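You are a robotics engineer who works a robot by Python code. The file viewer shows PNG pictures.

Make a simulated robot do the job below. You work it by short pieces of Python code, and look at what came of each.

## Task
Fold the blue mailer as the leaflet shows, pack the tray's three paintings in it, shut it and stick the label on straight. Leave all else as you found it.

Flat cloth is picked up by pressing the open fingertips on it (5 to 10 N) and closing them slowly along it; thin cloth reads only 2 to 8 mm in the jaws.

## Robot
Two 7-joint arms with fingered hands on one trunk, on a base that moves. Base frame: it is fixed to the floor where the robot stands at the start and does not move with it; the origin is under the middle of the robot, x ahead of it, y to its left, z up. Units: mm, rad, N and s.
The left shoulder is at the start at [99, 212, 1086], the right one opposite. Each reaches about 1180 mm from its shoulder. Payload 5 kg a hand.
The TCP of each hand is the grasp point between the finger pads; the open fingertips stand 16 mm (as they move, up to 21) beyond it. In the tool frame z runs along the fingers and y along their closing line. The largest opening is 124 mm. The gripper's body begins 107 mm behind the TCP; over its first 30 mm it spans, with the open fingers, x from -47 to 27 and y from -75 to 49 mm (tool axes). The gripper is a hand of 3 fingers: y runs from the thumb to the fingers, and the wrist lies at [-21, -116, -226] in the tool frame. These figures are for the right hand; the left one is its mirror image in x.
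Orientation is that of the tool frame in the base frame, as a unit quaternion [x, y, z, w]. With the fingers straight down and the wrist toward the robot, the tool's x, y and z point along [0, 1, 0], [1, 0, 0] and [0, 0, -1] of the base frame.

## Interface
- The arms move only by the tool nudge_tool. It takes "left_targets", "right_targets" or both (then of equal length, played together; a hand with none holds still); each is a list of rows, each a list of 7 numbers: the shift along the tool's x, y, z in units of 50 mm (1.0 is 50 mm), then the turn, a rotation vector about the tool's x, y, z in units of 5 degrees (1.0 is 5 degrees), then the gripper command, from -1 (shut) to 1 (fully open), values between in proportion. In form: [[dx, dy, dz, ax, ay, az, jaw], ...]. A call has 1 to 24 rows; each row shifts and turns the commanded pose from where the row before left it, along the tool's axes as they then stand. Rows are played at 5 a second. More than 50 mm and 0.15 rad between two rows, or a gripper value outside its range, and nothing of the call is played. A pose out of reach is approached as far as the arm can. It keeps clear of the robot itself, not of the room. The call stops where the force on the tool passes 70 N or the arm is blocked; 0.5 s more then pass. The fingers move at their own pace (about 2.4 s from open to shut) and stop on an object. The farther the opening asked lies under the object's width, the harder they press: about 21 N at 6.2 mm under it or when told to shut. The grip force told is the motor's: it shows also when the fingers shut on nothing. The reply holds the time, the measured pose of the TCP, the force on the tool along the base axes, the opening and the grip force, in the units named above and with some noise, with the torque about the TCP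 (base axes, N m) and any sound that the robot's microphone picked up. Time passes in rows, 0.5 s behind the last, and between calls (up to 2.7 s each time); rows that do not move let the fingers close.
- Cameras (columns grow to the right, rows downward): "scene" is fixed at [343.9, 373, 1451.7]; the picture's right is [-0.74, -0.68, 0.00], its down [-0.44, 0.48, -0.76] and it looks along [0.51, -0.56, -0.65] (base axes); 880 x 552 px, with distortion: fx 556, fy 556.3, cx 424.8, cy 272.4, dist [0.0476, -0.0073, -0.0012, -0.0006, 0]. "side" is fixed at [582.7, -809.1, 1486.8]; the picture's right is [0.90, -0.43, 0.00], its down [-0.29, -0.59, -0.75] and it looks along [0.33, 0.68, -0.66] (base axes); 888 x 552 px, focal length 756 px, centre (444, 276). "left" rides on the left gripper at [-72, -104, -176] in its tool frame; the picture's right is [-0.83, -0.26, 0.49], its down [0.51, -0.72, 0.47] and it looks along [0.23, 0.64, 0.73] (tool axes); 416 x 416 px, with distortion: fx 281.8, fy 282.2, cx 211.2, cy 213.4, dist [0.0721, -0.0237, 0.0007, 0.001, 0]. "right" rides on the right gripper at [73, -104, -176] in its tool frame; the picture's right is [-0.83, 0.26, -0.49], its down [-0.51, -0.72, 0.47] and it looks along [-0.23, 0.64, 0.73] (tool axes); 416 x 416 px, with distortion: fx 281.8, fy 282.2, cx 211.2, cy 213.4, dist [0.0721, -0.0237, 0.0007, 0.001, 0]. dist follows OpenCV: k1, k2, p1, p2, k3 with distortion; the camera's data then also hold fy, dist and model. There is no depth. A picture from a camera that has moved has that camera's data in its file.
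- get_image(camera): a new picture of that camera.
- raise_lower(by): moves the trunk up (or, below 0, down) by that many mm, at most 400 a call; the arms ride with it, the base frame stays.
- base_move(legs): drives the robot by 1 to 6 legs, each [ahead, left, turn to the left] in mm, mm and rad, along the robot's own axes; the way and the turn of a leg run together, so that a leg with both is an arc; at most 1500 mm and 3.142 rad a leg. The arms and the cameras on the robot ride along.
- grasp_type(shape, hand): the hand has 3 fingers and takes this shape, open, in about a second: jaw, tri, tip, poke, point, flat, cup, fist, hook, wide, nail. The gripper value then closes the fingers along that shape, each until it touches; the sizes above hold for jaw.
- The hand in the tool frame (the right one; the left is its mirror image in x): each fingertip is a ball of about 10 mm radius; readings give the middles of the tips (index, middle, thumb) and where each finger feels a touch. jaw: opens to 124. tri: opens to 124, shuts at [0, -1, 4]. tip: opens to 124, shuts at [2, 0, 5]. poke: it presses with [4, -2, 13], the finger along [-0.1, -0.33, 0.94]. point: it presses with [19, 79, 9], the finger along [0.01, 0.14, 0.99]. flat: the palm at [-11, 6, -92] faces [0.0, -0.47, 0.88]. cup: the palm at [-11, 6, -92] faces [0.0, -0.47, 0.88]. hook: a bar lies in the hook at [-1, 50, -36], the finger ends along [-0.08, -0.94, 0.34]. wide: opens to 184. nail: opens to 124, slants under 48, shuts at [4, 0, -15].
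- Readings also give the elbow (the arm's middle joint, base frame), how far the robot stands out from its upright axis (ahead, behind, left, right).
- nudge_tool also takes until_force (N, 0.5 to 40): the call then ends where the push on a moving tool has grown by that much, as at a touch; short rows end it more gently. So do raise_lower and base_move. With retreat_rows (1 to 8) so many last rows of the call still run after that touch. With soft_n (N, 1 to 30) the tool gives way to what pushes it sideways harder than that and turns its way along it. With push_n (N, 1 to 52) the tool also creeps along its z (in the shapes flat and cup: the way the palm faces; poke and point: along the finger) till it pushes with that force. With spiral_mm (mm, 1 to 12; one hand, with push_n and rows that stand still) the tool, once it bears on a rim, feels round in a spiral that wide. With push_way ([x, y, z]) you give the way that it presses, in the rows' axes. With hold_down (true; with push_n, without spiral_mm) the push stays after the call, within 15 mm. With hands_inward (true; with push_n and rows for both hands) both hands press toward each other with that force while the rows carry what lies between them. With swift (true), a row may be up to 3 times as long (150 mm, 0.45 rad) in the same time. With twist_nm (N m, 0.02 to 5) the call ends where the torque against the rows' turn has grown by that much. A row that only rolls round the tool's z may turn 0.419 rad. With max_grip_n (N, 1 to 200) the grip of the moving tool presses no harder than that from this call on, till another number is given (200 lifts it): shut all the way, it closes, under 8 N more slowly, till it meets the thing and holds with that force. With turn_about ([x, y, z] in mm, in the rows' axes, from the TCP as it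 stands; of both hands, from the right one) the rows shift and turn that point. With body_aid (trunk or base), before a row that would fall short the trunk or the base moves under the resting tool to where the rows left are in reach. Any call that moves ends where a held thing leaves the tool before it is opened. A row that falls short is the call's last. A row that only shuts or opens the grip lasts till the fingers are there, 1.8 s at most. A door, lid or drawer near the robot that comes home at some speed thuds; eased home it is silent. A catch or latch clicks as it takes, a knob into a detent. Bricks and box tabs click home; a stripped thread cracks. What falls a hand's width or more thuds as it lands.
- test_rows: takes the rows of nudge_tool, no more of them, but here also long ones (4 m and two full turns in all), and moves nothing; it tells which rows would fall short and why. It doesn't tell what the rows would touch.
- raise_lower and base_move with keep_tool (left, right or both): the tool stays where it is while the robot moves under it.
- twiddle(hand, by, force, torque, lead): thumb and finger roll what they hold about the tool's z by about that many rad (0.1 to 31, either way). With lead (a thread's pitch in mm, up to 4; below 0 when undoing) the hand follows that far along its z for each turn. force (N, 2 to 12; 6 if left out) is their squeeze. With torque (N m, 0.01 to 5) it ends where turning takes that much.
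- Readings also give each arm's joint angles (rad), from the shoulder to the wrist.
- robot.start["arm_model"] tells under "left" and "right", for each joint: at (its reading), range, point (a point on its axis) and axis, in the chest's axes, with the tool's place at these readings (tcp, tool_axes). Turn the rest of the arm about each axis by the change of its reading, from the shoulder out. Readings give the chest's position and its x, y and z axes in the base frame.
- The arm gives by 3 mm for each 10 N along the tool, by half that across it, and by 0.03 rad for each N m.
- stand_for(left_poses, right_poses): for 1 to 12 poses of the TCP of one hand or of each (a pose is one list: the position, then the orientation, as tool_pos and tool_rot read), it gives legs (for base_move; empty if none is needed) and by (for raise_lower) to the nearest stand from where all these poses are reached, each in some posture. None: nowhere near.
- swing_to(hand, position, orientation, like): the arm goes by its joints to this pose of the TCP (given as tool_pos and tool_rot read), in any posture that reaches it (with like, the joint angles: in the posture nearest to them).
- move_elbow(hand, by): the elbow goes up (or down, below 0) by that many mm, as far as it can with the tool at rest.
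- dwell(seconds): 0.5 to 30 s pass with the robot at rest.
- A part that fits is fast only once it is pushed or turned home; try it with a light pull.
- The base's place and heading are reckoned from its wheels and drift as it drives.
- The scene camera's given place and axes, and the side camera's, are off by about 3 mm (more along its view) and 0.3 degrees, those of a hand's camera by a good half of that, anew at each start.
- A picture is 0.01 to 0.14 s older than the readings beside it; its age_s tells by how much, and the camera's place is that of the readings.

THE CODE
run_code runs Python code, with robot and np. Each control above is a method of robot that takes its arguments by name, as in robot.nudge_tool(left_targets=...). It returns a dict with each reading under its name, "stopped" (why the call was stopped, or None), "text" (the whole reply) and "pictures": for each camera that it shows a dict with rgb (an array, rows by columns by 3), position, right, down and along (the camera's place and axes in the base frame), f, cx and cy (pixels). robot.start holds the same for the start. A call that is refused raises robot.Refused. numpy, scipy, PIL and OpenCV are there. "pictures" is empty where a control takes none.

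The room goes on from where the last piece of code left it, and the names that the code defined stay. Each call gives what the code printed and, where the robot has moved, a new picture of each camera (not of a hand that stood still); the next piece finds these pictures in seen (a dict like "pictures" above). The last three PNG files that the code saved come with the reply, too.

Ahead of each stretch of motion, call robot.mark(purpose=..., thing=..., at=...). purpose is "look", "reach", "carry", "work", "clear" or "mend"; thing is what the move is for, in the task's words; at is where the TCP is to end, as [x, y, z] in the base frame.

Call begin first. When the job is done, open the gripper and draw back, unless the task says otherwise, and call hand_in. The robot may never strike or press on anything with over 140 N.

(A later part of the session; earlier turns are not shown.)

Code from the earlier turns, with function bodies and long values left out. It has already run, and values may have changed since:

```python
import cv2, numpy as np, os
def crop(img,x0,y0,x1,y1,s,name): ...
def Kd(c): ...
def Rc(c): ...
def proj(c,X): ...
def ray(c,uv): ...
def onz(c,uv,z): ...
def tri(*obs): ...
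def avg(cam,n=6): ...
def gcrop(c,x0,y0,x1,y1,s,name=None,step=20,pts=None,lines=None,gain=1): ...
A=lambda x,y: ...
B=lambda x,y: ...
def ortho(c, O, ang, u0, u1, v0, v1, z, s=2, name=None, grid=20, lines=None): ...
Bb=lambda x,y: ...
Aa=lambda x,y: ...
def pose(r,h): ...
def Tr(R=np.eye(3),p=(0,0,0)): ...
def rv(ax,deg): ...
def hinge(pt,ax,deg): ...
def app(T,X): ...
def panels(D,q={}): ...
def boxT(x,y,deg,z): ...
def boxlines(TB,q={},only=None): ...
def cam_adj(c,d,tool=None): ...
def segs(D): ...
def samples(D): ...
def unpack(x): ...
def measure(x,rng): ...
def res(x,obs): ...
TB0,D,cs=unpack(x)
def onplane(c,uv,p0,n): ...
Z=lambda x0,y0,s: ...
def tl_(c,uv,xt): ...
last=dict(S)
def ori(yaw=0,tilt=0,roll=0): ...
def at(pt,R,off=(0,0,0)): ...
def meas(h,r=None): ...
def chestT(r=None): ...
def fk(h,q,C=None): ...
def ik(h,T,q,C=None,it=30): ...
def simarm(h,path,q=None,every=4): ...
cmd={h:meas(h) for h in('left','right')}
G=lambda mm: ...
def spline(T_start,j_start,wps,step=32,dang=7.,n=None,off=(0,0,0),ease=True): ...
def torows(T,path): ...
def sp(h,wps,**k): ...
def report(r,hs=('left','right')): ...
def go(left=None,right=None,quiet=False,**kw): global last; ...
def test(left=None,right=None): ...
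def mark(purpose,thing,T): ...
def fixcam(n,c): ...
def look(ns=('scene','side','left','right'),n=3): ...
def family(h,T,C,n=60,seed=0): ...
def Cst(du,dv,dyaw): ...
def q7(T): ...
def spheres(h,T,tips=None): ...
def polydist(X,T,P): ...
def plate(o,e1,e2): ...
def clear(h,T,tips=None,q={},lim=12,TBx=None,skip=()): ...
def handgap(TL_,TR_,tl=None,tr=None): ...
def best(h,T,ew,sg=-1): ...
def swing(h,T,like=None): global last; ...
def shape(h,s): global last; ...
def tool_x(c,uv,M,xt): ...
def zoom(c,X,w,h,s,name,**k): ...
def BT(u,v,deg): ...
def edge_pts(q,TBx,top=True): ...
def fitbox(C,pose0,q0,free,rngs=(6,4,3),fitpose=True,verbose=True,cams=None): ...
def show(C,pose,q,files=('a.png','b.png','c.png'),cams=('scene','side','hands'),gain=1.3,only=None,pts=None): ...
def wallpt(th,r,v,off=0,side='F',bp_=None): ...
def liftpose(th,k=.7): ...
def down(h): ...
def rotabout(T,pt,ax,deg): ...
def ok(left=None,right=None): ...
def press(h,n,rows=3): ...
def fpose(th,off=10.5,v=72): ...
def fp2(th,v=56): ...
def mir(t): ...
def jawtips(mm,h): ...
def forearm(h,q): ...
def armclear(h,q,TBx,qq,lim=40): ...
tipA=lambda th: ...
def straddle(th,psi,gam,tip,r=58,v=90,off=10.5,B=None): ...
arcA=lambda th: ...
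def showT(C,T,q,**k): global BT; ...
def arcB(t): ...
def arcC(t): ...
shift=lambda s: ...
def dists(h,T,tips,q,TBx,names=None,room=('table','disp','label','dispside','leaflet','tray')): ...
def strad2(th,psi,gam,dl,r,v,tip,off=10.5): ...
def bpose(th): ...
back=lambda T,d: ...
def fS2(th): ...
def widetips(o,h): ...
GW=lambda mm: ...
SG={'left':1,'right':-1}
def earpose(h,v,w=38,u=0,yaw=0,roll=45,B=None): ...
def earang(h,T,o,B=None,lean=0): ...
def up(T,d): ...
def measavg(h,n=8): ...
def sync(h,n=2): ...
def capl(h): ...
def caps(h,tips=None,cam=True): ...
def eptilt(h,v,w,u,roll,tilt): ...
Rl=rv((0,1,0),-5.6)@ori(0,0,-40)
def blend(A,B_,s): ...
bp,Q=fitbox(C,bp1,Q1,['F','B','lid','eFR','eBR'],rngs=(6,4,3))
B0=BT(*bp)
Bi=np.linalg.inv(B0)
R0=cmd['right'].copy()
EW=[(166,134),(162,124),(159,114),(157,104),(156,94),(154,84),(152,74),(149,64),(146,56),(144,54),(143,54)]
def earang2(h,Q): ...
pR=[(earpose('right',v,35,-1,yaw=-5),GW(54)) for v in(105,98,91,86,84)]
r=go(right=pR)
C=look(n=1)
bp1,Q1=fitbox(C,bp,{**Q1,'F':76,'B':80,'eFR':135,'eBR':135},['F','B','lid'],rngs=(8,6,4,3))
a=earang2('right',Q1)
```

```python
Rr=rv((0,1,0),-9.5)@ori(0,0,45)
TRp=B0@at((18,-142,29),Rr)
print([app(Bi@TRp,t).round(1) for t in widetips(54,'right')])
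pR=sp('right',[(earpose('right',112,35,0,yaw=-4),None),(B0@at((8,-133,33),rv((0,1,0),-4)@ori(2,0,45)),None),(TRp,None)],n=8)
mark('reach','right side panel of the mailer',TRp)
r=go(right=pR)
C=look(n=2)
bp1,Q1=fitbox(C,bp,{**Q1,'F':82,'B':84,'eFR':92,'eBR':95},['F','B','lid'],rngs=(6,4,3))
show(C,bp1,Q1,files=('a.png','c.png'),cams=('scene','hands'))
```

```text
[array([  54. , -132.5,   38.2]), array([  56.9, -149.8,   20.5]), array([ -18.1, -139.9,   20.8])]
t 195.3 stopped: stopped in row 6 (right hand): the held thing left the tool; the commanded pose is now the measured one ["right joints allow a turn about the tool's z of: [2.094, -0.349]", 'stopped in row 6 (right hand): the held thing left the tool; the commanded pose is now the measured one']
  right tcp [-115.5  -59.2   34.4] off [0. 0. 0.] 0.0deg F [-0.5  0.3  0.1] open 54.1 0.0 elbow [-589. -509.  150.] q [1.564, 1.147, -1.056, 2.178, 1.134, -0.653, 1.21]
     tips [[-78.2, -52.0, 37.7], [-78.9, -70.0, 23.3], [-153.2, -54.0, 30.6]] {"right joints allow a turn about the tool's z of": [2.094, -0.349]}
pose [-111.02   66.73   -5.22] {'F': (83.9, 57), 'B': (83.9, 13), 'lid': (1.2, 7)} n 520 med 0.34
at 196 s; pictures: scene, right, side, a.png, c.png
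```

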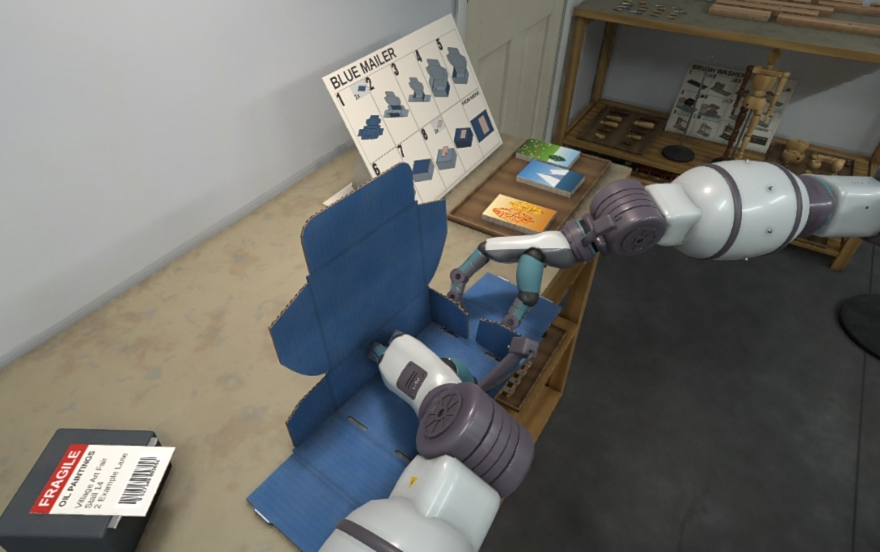

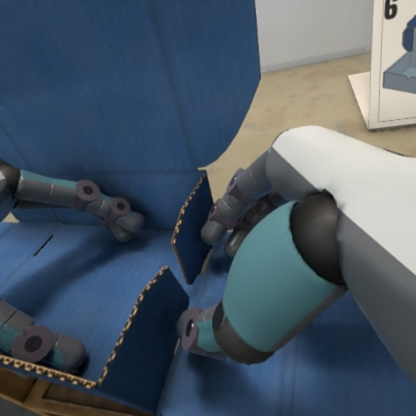

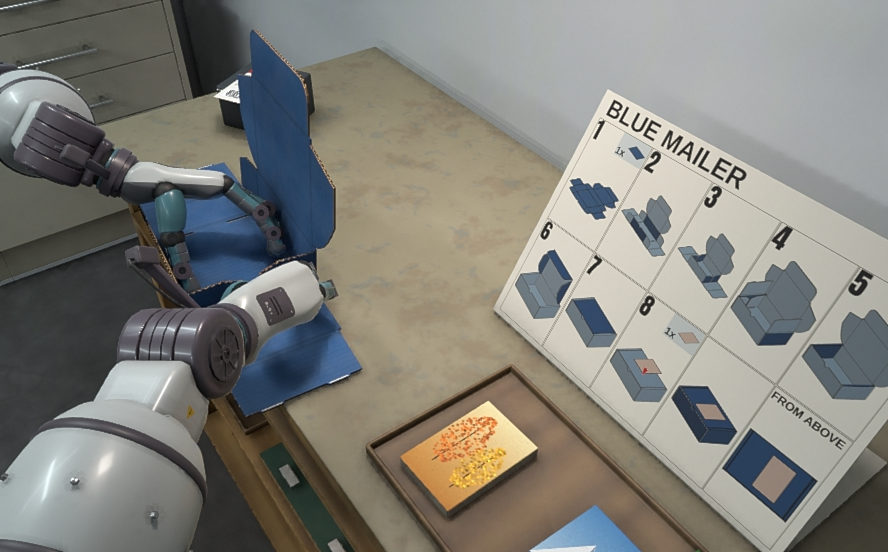

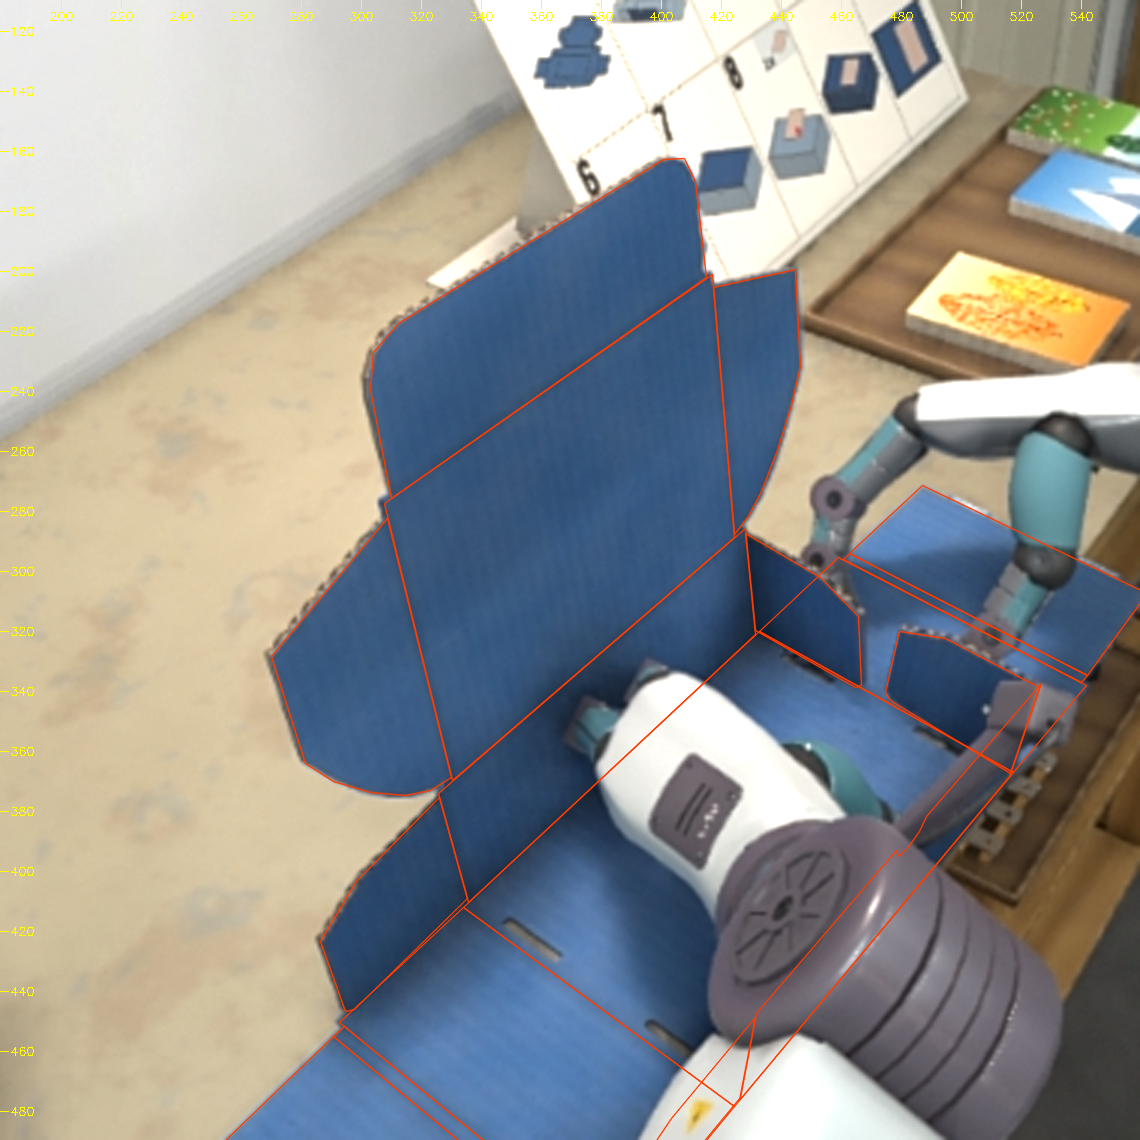

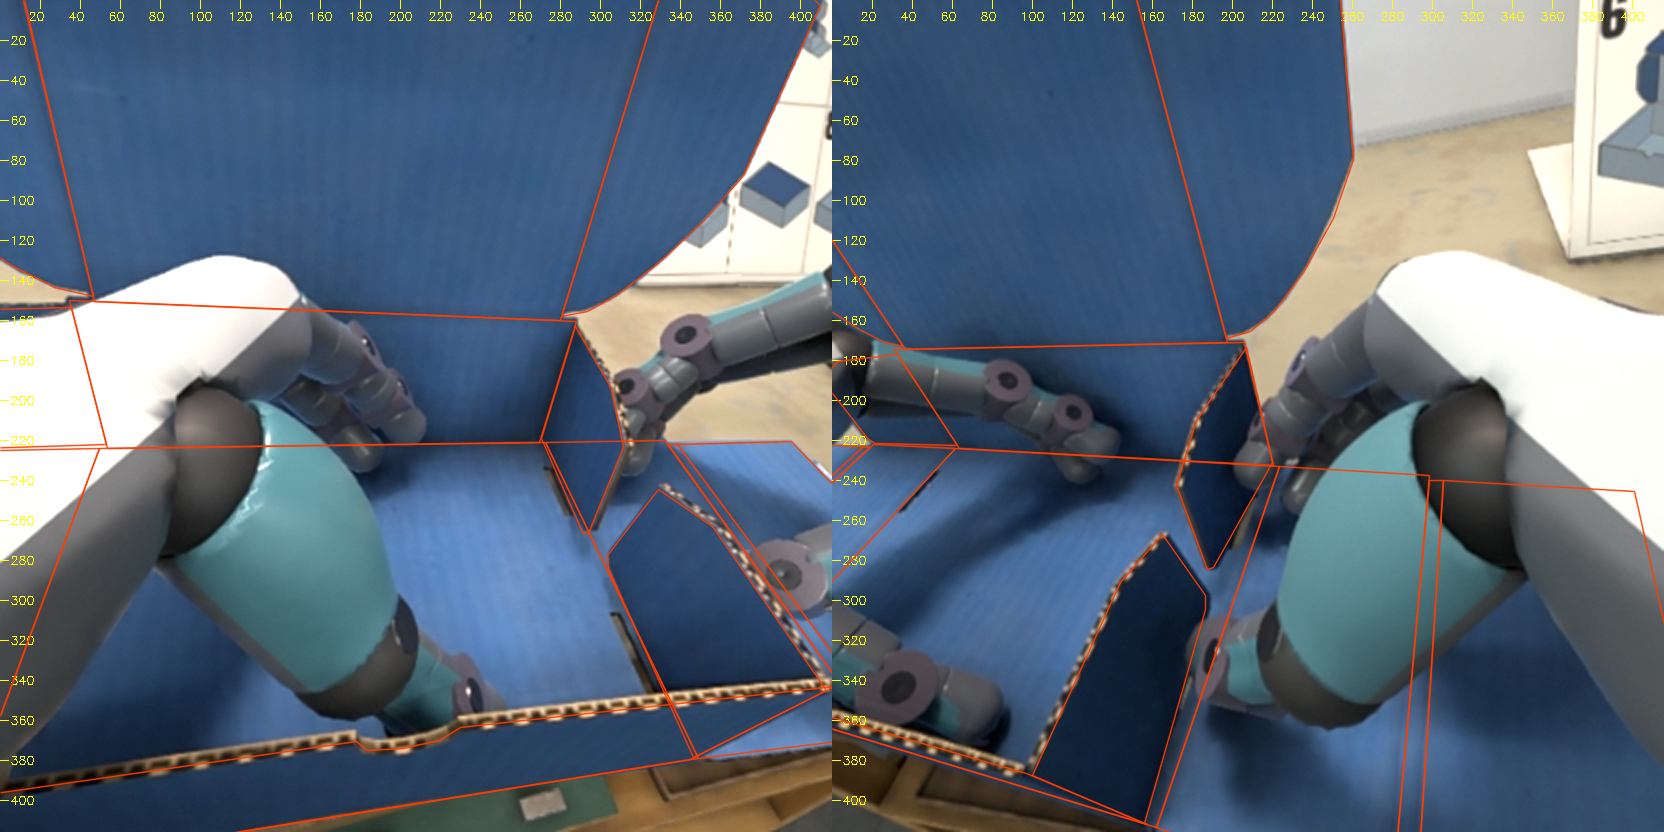

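```python
Q={**Q1,'eFR':92,'eBR':94}
TRp=B0@at((18,-142,27),Rr)
r=go(right=sp('right',[(TRp,None)],n=3),quiet=True)
Rpre=cmd['right'].copy()
mark('work','hold the mailer down',TRp)
r=press('right',14,rows=5)
report(r,['left'])
print([app(Bi@meas('right'),t).round(1) for t in last['right_fingertips']])
# left hand: out over the front wall and round the left ears
Qn={**Q,'F':92,'B':92}
L0=cmd['left'].copy()
W=[(B0@at((-4,-10,45),Rl),None),(eptilt('left',40,84,-6,42,2),None),(eptilt('left',120,96,-4,45,0),None),(eptilt('left',185,92,0,45,0),None),(earpose('left',196,66,0),None),(earpose('left',172,36,0),None)]
pL=sp('left',W,n=23)
js=[GW(70)]*9+[GW(178)]*14
o=100.
for i,((T,_),j) in enumerate(zip(pL,js)):
    o+=np.clip((j+1)*92-o,-10.5,10.5);print(i,app(Bi,T[:3,3]).round(),round(o),clear('left',T,widetips(o,'left'),Qn,TBx=B0,lim=9))
```

```text
t 198.0 stopped: None ["right joints allow a turn about the tool's z of: [2.094, -0.175]"]
  right tcp [-108.8  -78.2   23.6] off [0. 0. 0.] 0.0deg F [-0.9 -3.7 15. ] open 52.6 0.0 elbow [-608. -516.  144.] q [1.494, 1.175, -1.042, 2.168, 1.021, -0.529, 1.204]
     tips [[-72.1, -71.4, 31.0], [-71.3, -90.7, 14.7], [-143.5, -69.3, 17.3]] {'right_mean force': [-0.58, -2.61, 9.61], 'right_still pressing with': 14, 'right_touch': [None, [-20.3, 33.1, 16.3], [-4.8, -39.4, 16.2]], "right joints allow a turn about the tool's z of": [2.094, -0.175]}
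t 198.0 stopped: None ["right joints allow a turn about the tool's z of: [2.094, -0.175]"]
  left tcp [-116.7   43.3   23.4] off [-0.8 -1.3 -0.1] 0.5deg F [ 3.1 -1.4 13.1] open 99.4 0.1 elbow [-294.  632.   67.] q [1.55, 0.826, -1.105, 2.337, 0.469, -1.196, 1.822]
     tips [[-57.6, 34.5, 30.1], [-56.3, 52.4, 14.5], [-177.2, 39.4, 14.8]] {'left_mean force': [2.9, -0.59, 14.23], 'left_still pressing with': 15, 'left_touch': [None, [21.2, 61.0, 15.6], [8.7, -66.9, 14.3]]}
[array([  51.3, -134.2,   30. ]), array([  53.9, -153.3,   13.7]), array([ -20. , -138.6,   16.3])]
0 [ -3. -20.  29.] 90 {'floor': ('m3', 8.0), 'F': ('t1', -13.0), 'B': ('m1', -2.6), 'lid': ('m1', -0.1)}
1 [ -4. -13.  40.] 79 {'F': ('t1', -4.0), 'B': ('m1', -2.2), 'lid': ('m1', -2.8)}
2 [-4. -5. 51.] 70 {'F': ('t2', 4.4), 'B': ('m2', 2.6), 'lid': ('m1', -1.9)}
3 [-5.  4. 61.] 70 {'F': ('t2', 8.0), 'B': ('m2', 6.8), 'lid': ('m1', -2.1)}
4 [-5. 16. 71.] 70 {'lid': ('m1', -2.4)}
5 [-6. 28. 79.] 70 {'lid': ('m1', -2.7)}
6 [-6. 40. 84.] 70 {'lid': ('m1', -2.8), 'dL': ('m1', 2.0)}
7 [-6. 53. 87.] 70 {'lid': ('m1', -3.0), 'dL': ('m1', -3.1)}
8 [-6. 67. 90.] 70 {'lid': ('m2', 3.0), 'dL': ('m1', -3.8)}
9 [-6. 81. 93.] 80 {'lid': ('i2', 6.2), 'dL': ('m1', -7.1)}
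10 [-5. 95. 95.] 91 {'lid': ('i2', 6.9), 'dL': ('m1', -10.1)}
11 [ -4. 110.  96.] 102 {'lid': ('i3', 5.1), 'dL': ('m2', -9.2)}
12 [ -4. 124.  96.] 112 {'lid': ('i3', 8.8), 'eBL': ('m3', 7.3), 'dL': ('i2', -2.7)}
13 [ -3. 140.  96.] 122 {'eBL': ('m3', 5.1), 'dL': ('i2', -7.6)}
14 [ -2. 156.  95.] 133 {'eBL': ('m3', 8.3), 'dL': ('i3', -2.0)}
15 [ -1. 170.  94.] 144 {}
16 [ -0. 182.  93.] 154 {}
17 [  0. 190.  87.] 164 {}
18 [  0. 195.  71.] 175 {}
19 [  0. 195.  59.] 178 {}
20 [  0. 187.  47.] 178 {}
21 [  0. 178.  40.] 178 {'eFL': ('t3', 8.1)}
22 [  0. 172.  36.] 178 {'eFL': ('t3', 2.6)}
at 198 s; pictures: scene, right, side
```

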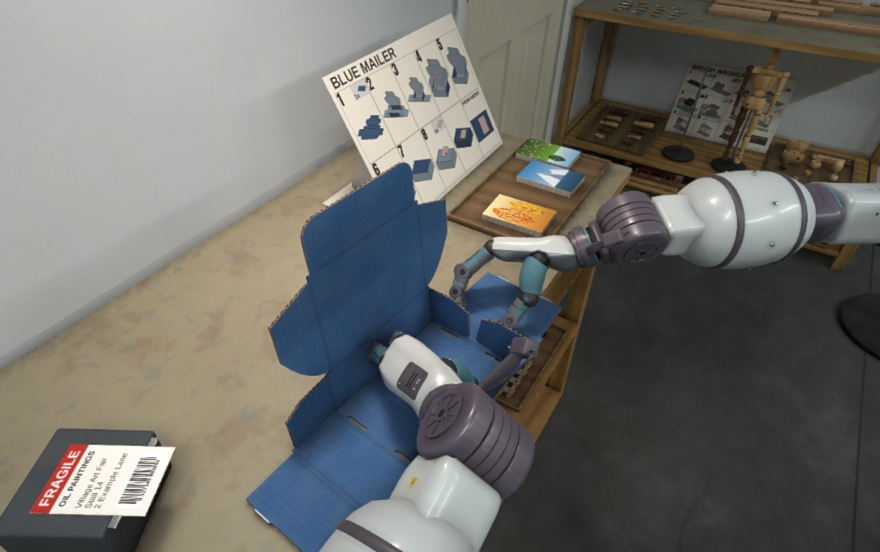

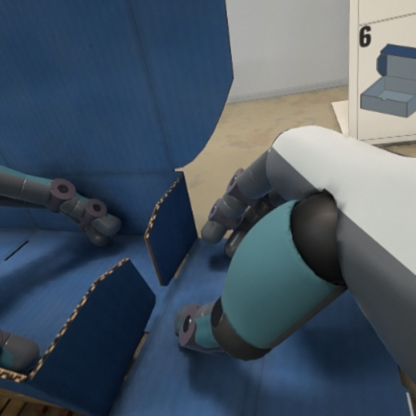

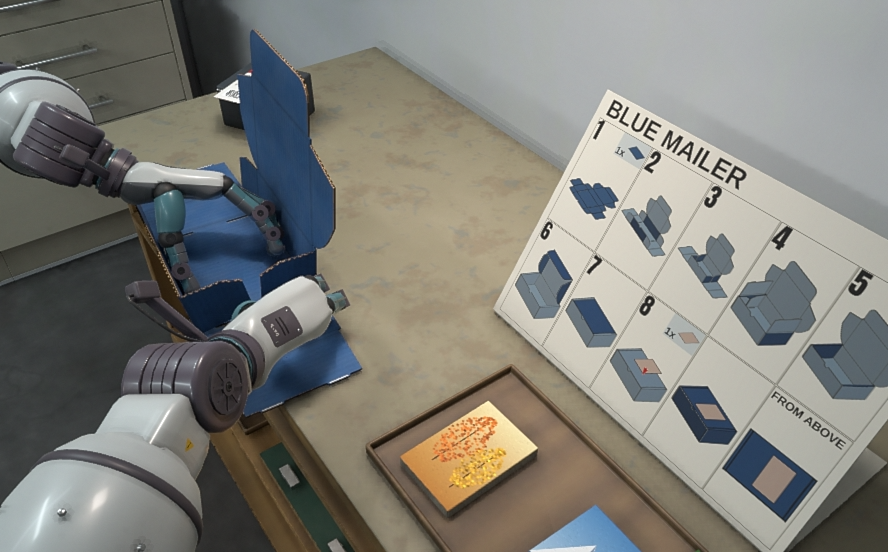

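```python
W=[(B0@at((-4,-14,50),Rl),None),(eptilt('left',20,96,-12,42,2),None),(eptilt('left',110,106,-30,45,0),None),(eptilt('left',184,102,-14,45,0),None),(earpose('left',200,76,0),None),(earpose('left',186,52,0),None)]
pL=sp('left',W,n=21)
js=[GW(72)]*7+[GW(178)]*14
pL=[(T,j) for (T,_),j in zip(pL,js)]
o=100.
for i,(T,j) in enumerate(pL):
    o+=np.clip((j+1)*92-o,-10.5,10.5);Tl=up(T,(0,0,-7));c=clear('left',Tl,widetips(o,'left'),Qn,TBx=B0,lim=6)
    if c: print(i,app(Bi,Tl[:3,3]).round(),round(o),c)
q=simarm('left',pL)
```

```text
0 [ -3. -21.  24.] 90 {'floor': ('m3', 2.9), 'F': ('t1', -13.6), 'B': ('m1', -2.6), 'lid': ('m1', 3.4), 'table': ('m3', 4.9)}
1 [ -4. -16.  39.] 79 {'F': ('t1', -5.0), 'B': ('m1', -2.8), 'lid': ('m1', -3.0)}
2 [-5. -9. 54.] 72 {'F': ('t2', 4.7), 'B': ('m2', 3.8), 'lid': ('m1', -2.0)}
3 [-7. -0. 70.] 72 {'lid': ('m1', -1.1)}
4 [-10.  10.  83.] 72 {'lid': ('m1', 0.6)}
5 [-12.  22.  89.] 72 {'lid': ('m1', 2.7)}
6 [-15.  35.  92.] 72 {'lid': ('m1', 5.4)}
13 [-26. 151.  98.] 146 {'dL': ('i3', 5.2)}
left 0 [ 1.56  0.84 -1.1   2.34  0.5  -1.16  1.79] err 0.000 elbow [-296.  639.   78.] wrist [-243.  211.  178.]
left 4 [ 1.66  0.94 -1.03  2.36  0.77 -1.11  1.71] err 0.000 elbow [-303.  674.  126.] wrist [-230.  252.  240.]
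left 8 [ 1.63  1.11 -0.98  2.39  0.92 -0.98  1.66] err 0.000 elbow [-354.  730.  157.] wrist [-231.  315.  252.]
left 12 [ 1.59  1.31 -0.95  2.38  1.08 -0.8   1.52] err 0.000 elbow [-422.  782.  198.] wrist [-227.  387.  251.]
left 16 [ 1.57  1.41 -0.96  2.3   1.24 -0.67  1.33] err 0.000 elbow [-460.  802.  224.] wrist [-202.  443.  242.]
left 20 [ 1.51  1.38 -1.    2.27  1.14 -0.62  1.35] err 0.000 elbow [-451.  797.  207.] wrist [-194.  436.  197.]
at 198 s; pictures: none, as the robot has not moved
```

```python
m=min(min(dists('left',up(T,(0,0,-7)),widetips(178,'left'),Qn,B0,names=(),room=('label','disp','dispside'))[0][k].min() for k in('label','disp','dispside')) for T,j in pL[12:]);print('label gap',m)
assert m>15
mark('reach','left ears of the mailer',pL[-1][0])
r=go(left=pL);report(r,['right'])
C=look(n=2)
bp1,Q1=fitbox(C,bp,{**Q,'F':91,'B':91},['F','B','lid','eBL','eFL','dL'],rngs=(6,4,3))
show(C,bp1,Q1,files=('a.png','c.png'),cams=('scene','hands'))
```

```text
label gap 37.8558940847818
t 203.2 stopped: None ["left joints allow a turn about the tool's z of: [0.349, -2.094]"]
  left tcp [-94.7 251.   46.3] off [-0.7 -1.1 -6.7] 0.5deg F [ 0.2 -0.   0.9] open 176.7 0.2 elbow [-449.  795.  204.] q [1.518, 1.381, -1.025, 2.278, 1.112, -0.607, 1.368]
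     tips [[3.1, 247.2, 65.1], [4.6, 264.1, 46.6], [-193.4, 272.1, 57.4]] {"left joints allow a turn about the tool's z of": [0.349, -2.094]}
t 203.2 stopped: None ["left joints allow a turn about the tool's z of: [0.349, -2.094]"]
  right tcp [-106.4  -76.4   25.9] off [2.4 1.8 2.3] 0.6deg F [ 2.8  2.9 14.6] open 54.7 0.1 elbow [-607. -514.  143.] q [1.496, 1.173, -1.035, 2.171, 1.016, -0.539, 1.218]
     tips [[-69.5, -70.0, 33.2], [-68.2, -88.7, 17.2], [-142.5, -69.5, 17.2]] {'right_still pressing with': 14, 'right_touch': [None, None, [-8.3, -41.6, 15.5]]}
pose [-111.43   66.97   -5.22] {'F': (86.4, 60), 'B': (83.7, 18), 'lid': (11.9, 13), 'eBL': (2.1, 45), 'eFL': (0.4, 28), 'dL': (-8.0, 24)} n 384 med 0.36
at 203 s; pictures: scene, left, side, a.png, c.png
```

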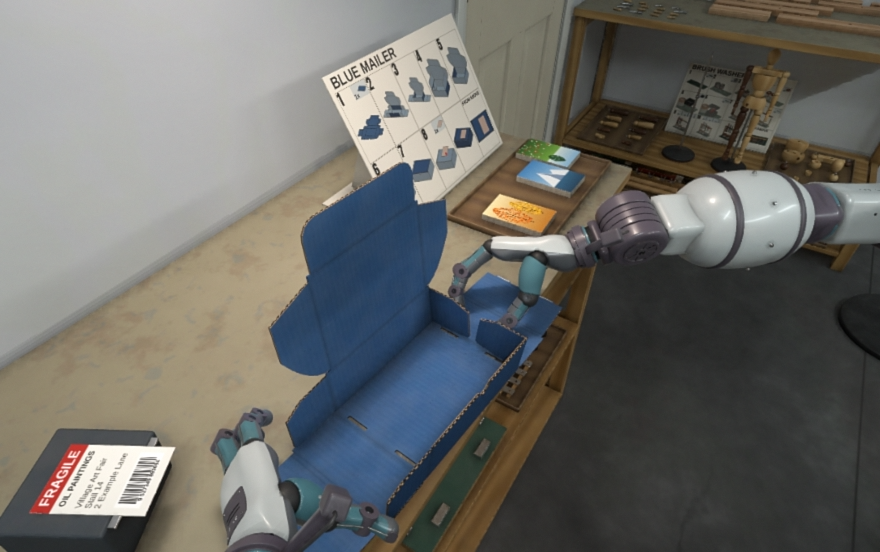

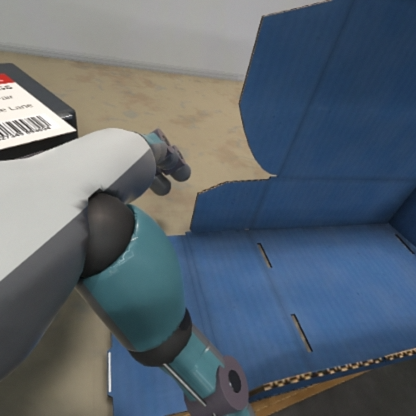

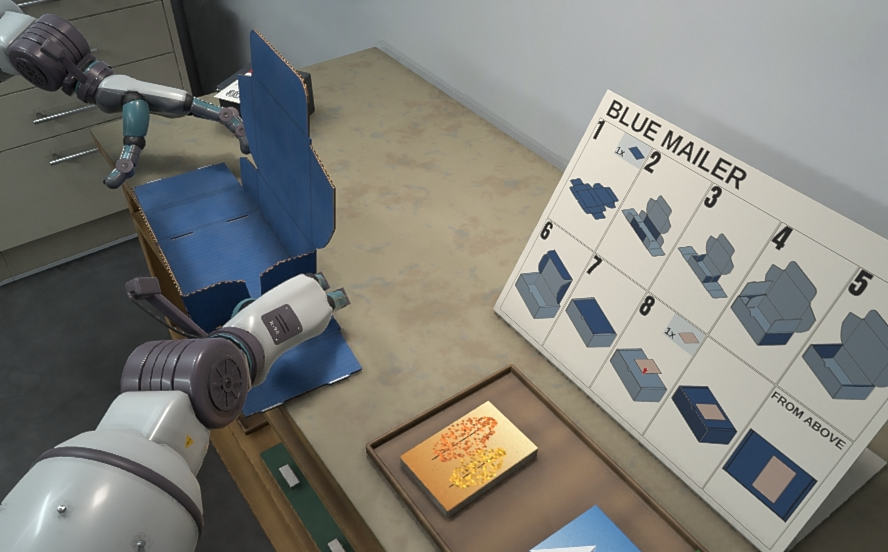

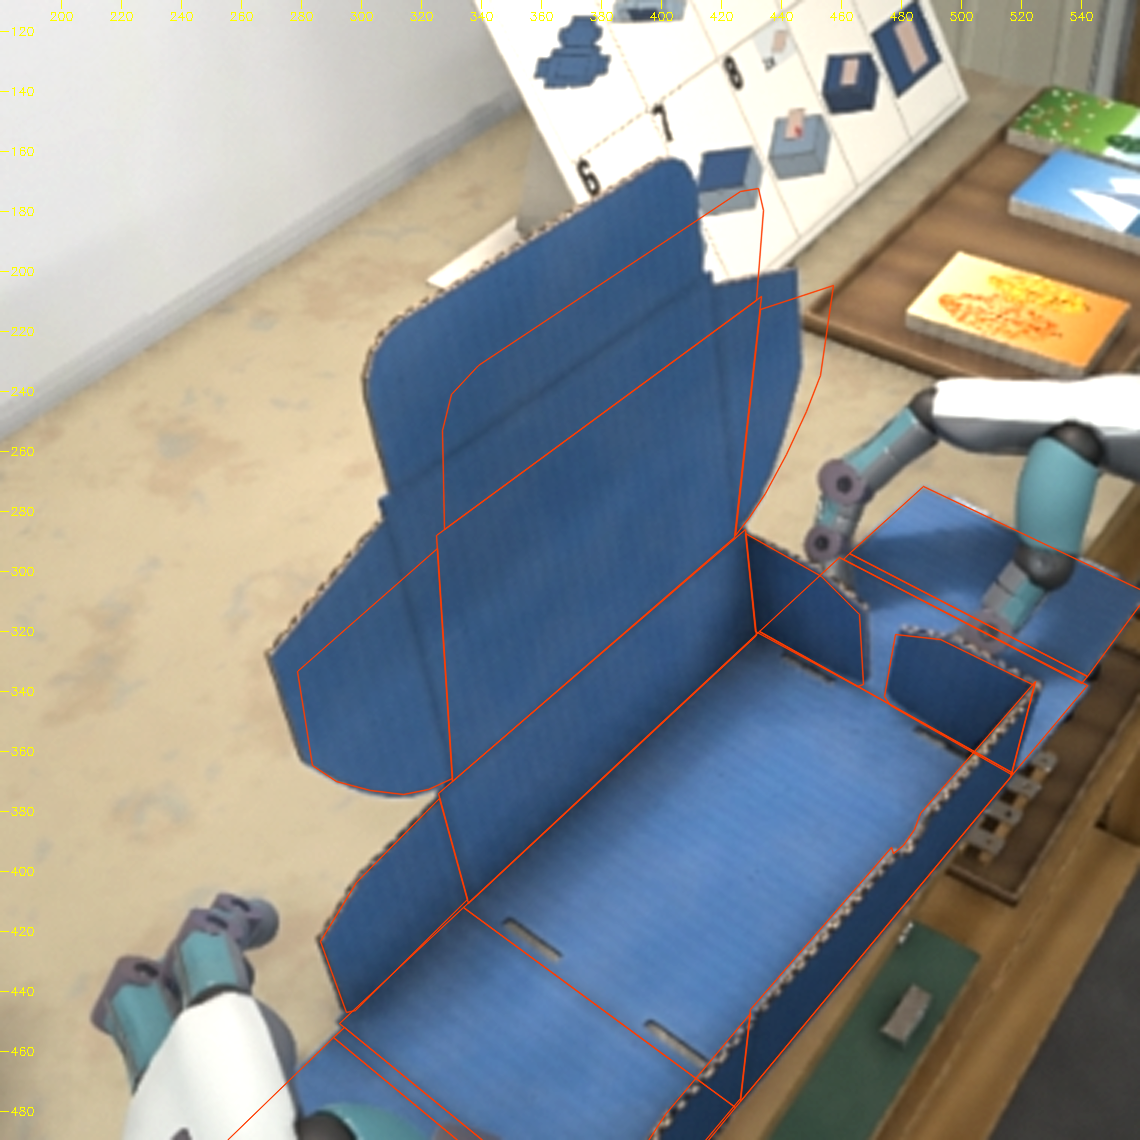

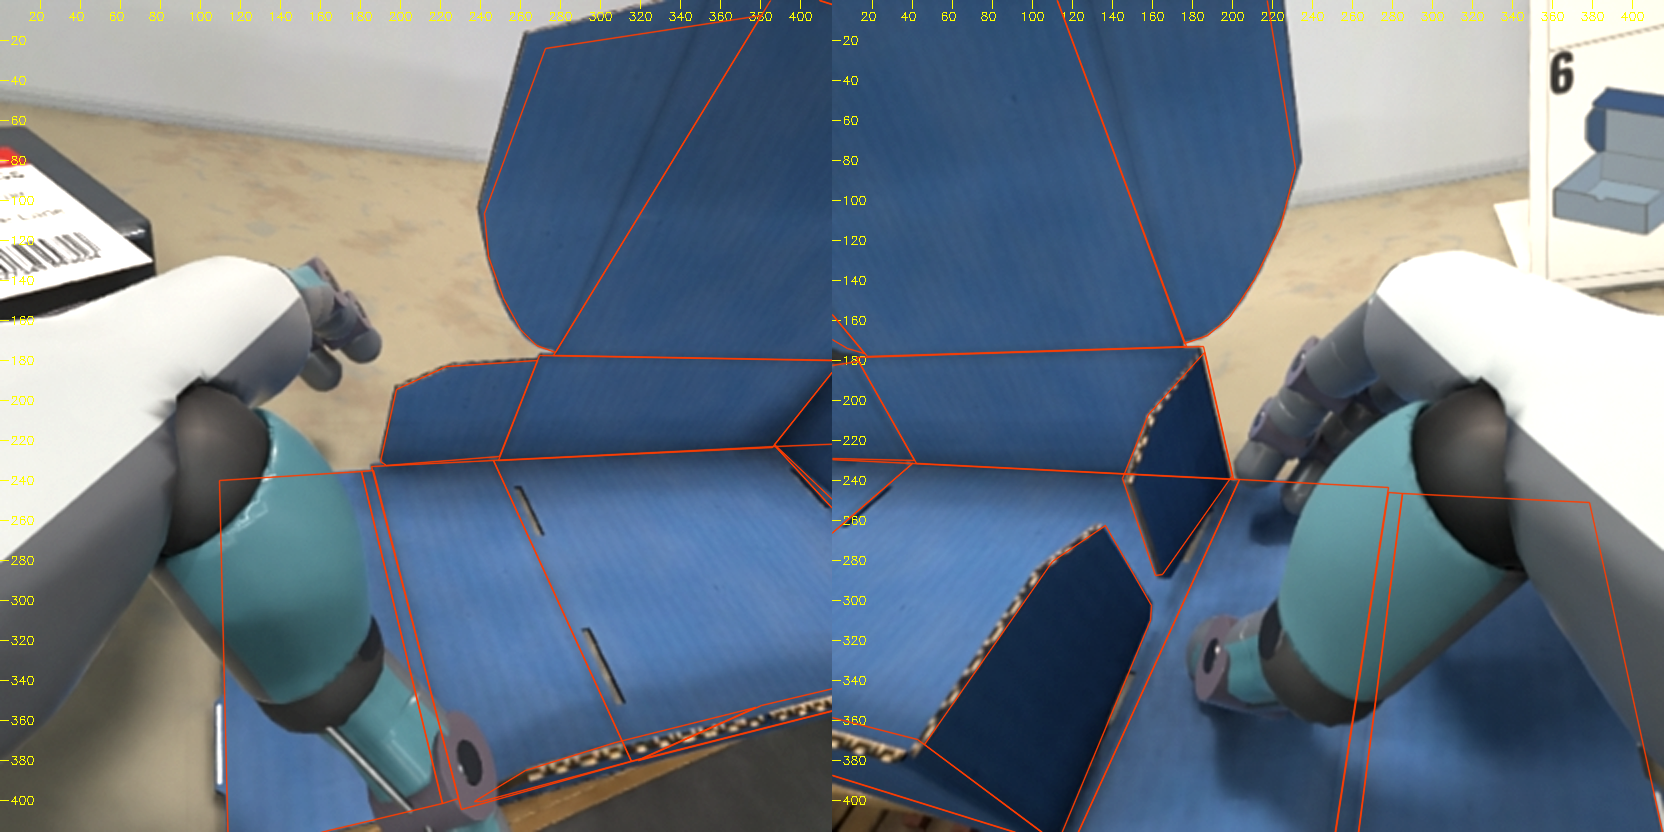

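```python
print(sync('left',1))
Q={**Q,'F':85,'B':84,'lid':1.3}
L0=cmd['left'].copy()
EW=[(176,170),(168,160),(164,150),(162,140),(161,130),(160,120),(159,110),(158,100),(156,90),(154,80),(152,70),(150,60),(148,54),(146,54),(145,54)]
pL=[(blend(L0,earpose('left',v,34,-1,yaw=-2*min(1,i/12)),min(1,(i+1)/3)),GW(o)) for i,(v,o) in enumerate(EW)]
mark('work','left ears of the mailer',pL[-1][0])
r=go(left=pL);report(r,['right'])
C=look(n=1)
bp1,Q1=fitbox(C,bp,{**Q,'F':89,'B':88,'eFL':50,'eBL':52},['F','B'],rngs=(8,6,4,3))
a=earang2('left',Q1);print(a);Q1['eBL']=a[0][0]+3;Q1['eFL']=a[2][0]+3
show(C,bp1,Q1,files=('a.png','c.png'),cams=('scene','hands'))
```

```text
[array([-94.7, 251. ,  46.3])]
t 206.7 stopped: None ["left joints allow a turn about the tool's z of: [0.349, -1.92]"]
  left tcp [-98.1 212.1  35.5] off [0.8 0.7 0.5] 0.2deg F [0.4 0.6 0.5] open 72.4 5.3 elbow [-422.  778.  174.] q [1.485, 1.29, -1.005, 2.309, 0.923, -0.695, 1.552]
     tips [[-53.7, 199.4, 38.0], [-62.5, 218.2, 21.3], [-148.5, 212.5, 32.0]] {'left_touch': [[-12.6, 40.2, 10.2], None, [-4.1, -44.2, 10.8]], "left joints allow a turn about the tool's z of": [0.349, -1.92]}
t 206.7 stopped: None ["left joints allow a turn about the tool's z of: [0.349, -1.92]"]
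  right tcp [-107.8  -77.    25. ] off [1.  1.1 1.4] 0.5deg F [ 1.  -1.5 13.2] open 54.9 0.0 elbow [-609. -513.  143.] q [1.497, 1.175, -1.038, 2.169, 1.025, -0.539, 1.21]
     tips [[-71.0, -70.5, 32.2], [-69.7, -89.2, 16.2], [-144.5, -72.0, 17.1]] {'right_still pressing with': 14, 'right_touch': [None, None, [-6.5, -41.4, 14.9]]}
pose [-114.28   65.68   -4.4 ] {'F': (90.9, 145), 'B': (91.3, 27)} n 570 med 0.37
[(58, 43, 37), (49, 64, 20), (49, 43, 31)]
at 208 s; pictures: scene, left, side, a.png, c.png
```

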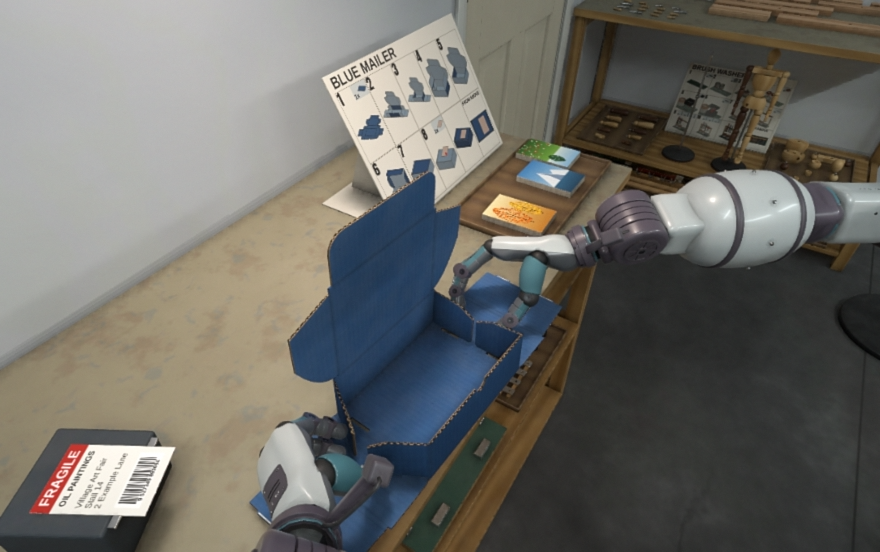

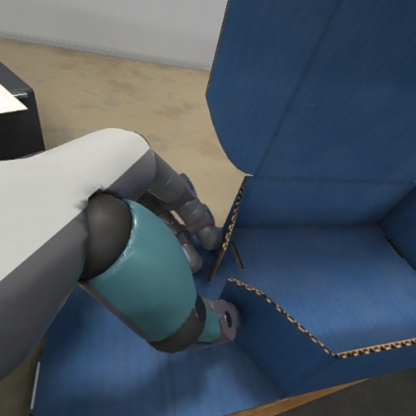

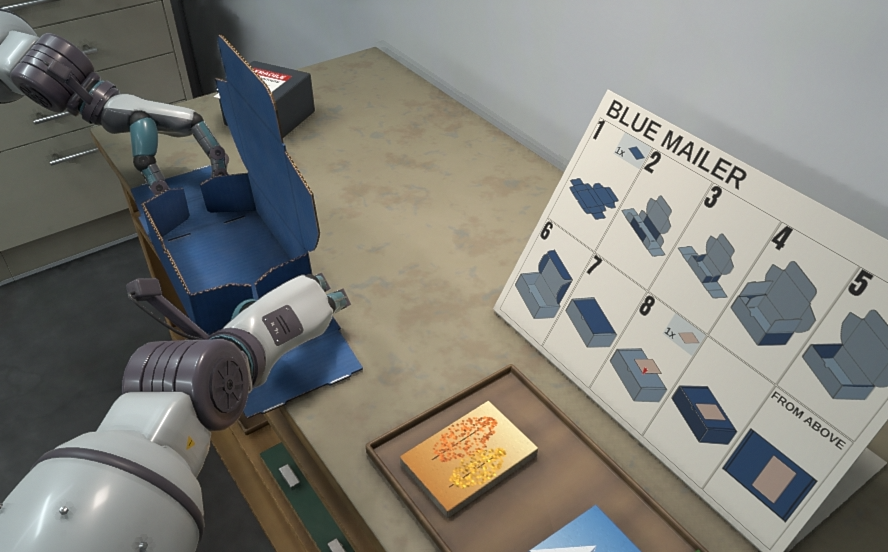

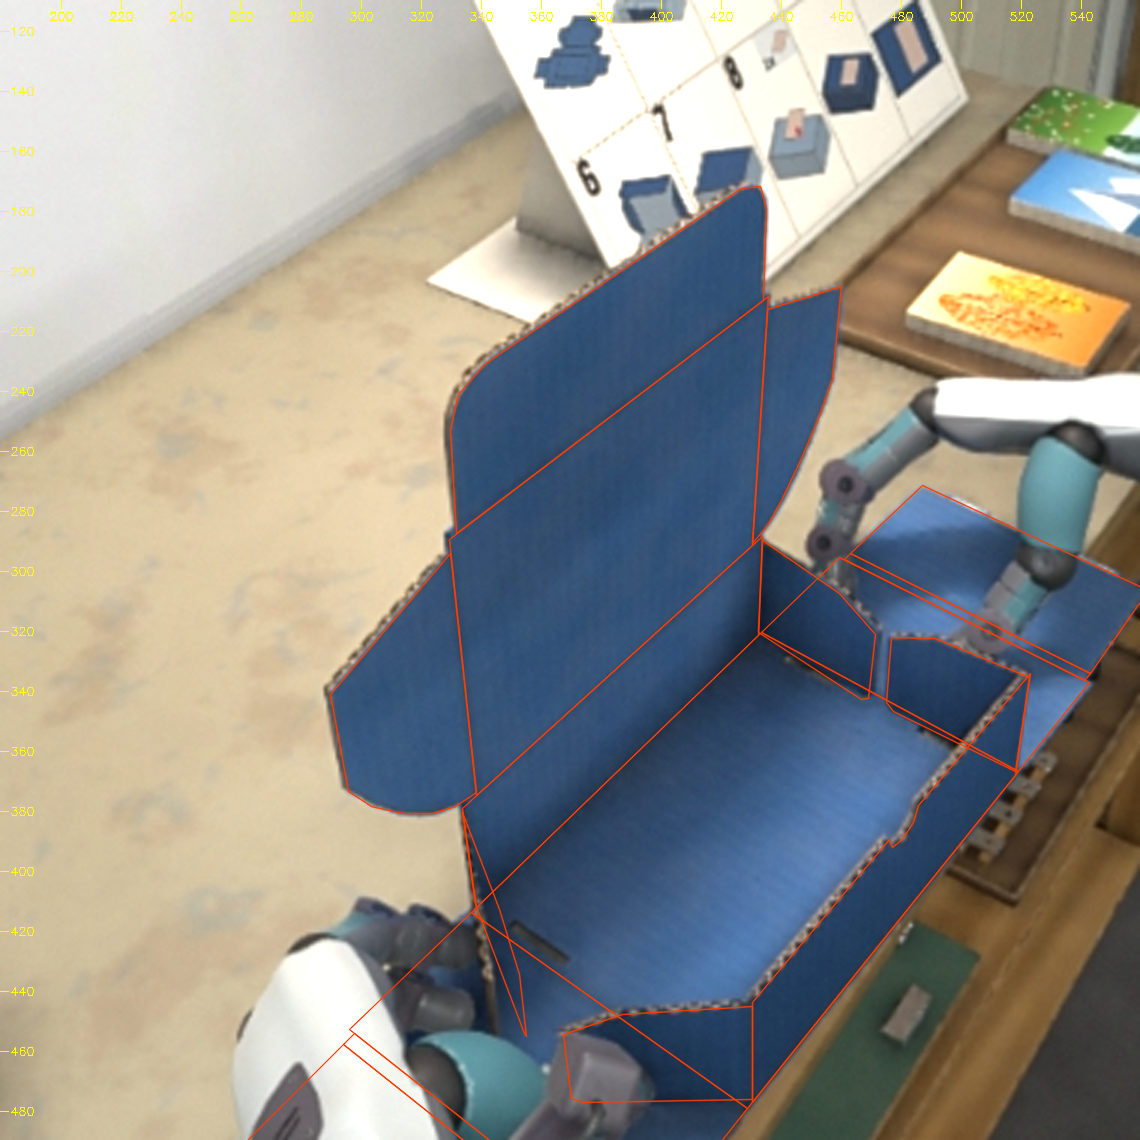

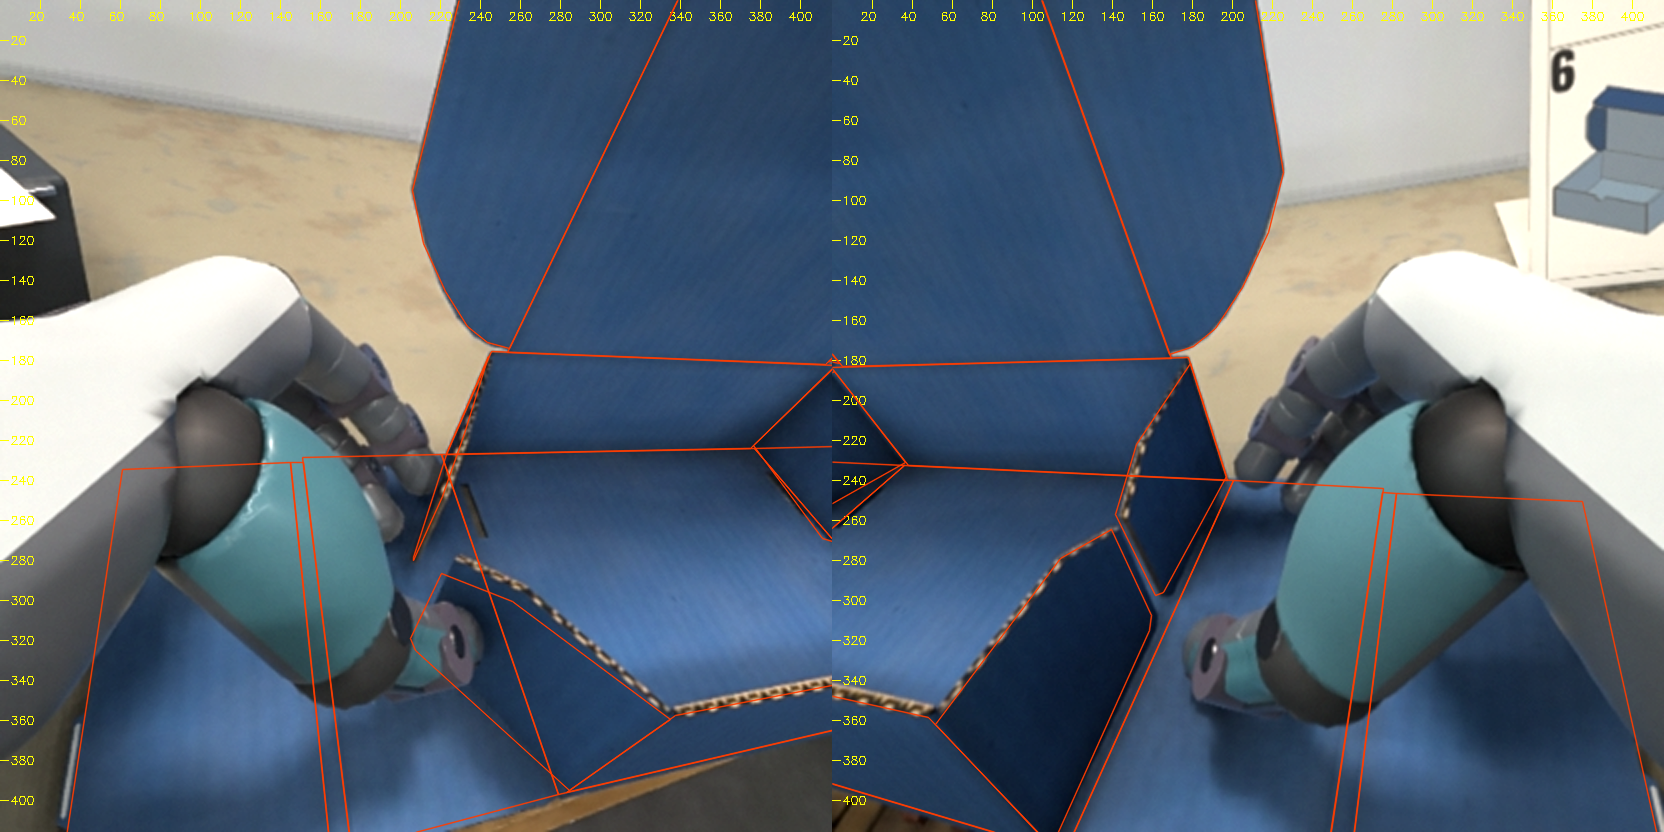

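```python
bp=bp1;B0=BT(*bp);Bi=np.linalg.inv(B0)
L0=cmd['left'].copy()
pL=[(blend(L0,earpose('left',v,35,0,yaw=-y),min(1,(i+1)/3)),GW(54)) for i,(v,y) in enumerate(((141,2.5),(134,3),(126,4),(118,4.5),(110,5),(102,5),(95,5),(89,5),(86,5)))]
r=go(left=pL);report(r,['right'])
C=look(n=1)
bp1,Q1=fitbox(C,bp,{**Q1,'F':87,'B':88,'eFL':135,'eBL':135},['F','B'],rngs=(8,6,4,3))
B0=BT(*bp1);Bi=np.linalg.inv(B0)
a=earang2('left',Q1);print(a);Q1['eBL']=a[0][0]+3;Q1['eFL']=a[2][0]+3
show(C,bp1,Q1,files=('a.png','c.png'),cams=('side','hands'))
```

```text
t 210.7 stopped: None ["left joints allow a turn about the tool's z of: [0.698, -1.571]"]
  left tcp [-107.1  150.8   37. ] off [ 0.6 -0.6  1. ] 0.4deg F [ 0.1  1.8 -0.2] open 53.0 0.9 elbow [-374.  739.  130.] q [1.485, 1.133, -0.998, 2.356, 0.728, -0.895, 1.745]
     tips [[-71.9, 142.5, 40.0], [-70.9, 158.4, 21.9], [-144.8, 149.3, 34.5]] {'left_touch': [[-12.9, 43.7, 7.7], None, [-3.5, -47.1, 7.0]], "left joints allow a turn about the tool's z of": [0.698, -1.571]}
t 210.7 stopped: None ["left joints allow a turn about the tool's z of: [0.698, -1.571]"]
  right tcp [-107.9  -77.4   24.6] off [0.9 0.7 1. ] 0.5deg F [-2.3 -2.5 14.8] open 54.4 0.0 elbow [-609. -513.  143.] q [1.497, 1.175, -1.04, 2.168, 1.03, -0.538, 1.203]
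     tips [[-71.0, -70.8, 31.7], [-69.7, -89.5, 15.7], [-144.1, -71.0, 16.6]] {'right_still pressing with': 14, 'right_touch': [None, None, [-6.8, -40.8, 15.3]]}
pose [-114.03   66.     -4.48] {'F': (87.9, 149), 'B': (88.5, 19)} n 578 med 0.38
[(134, 48, 39), (118, 41, 21), (134, 47, 34)]
at 211 s; pictures: scene, left, side, a.png, c.png
```

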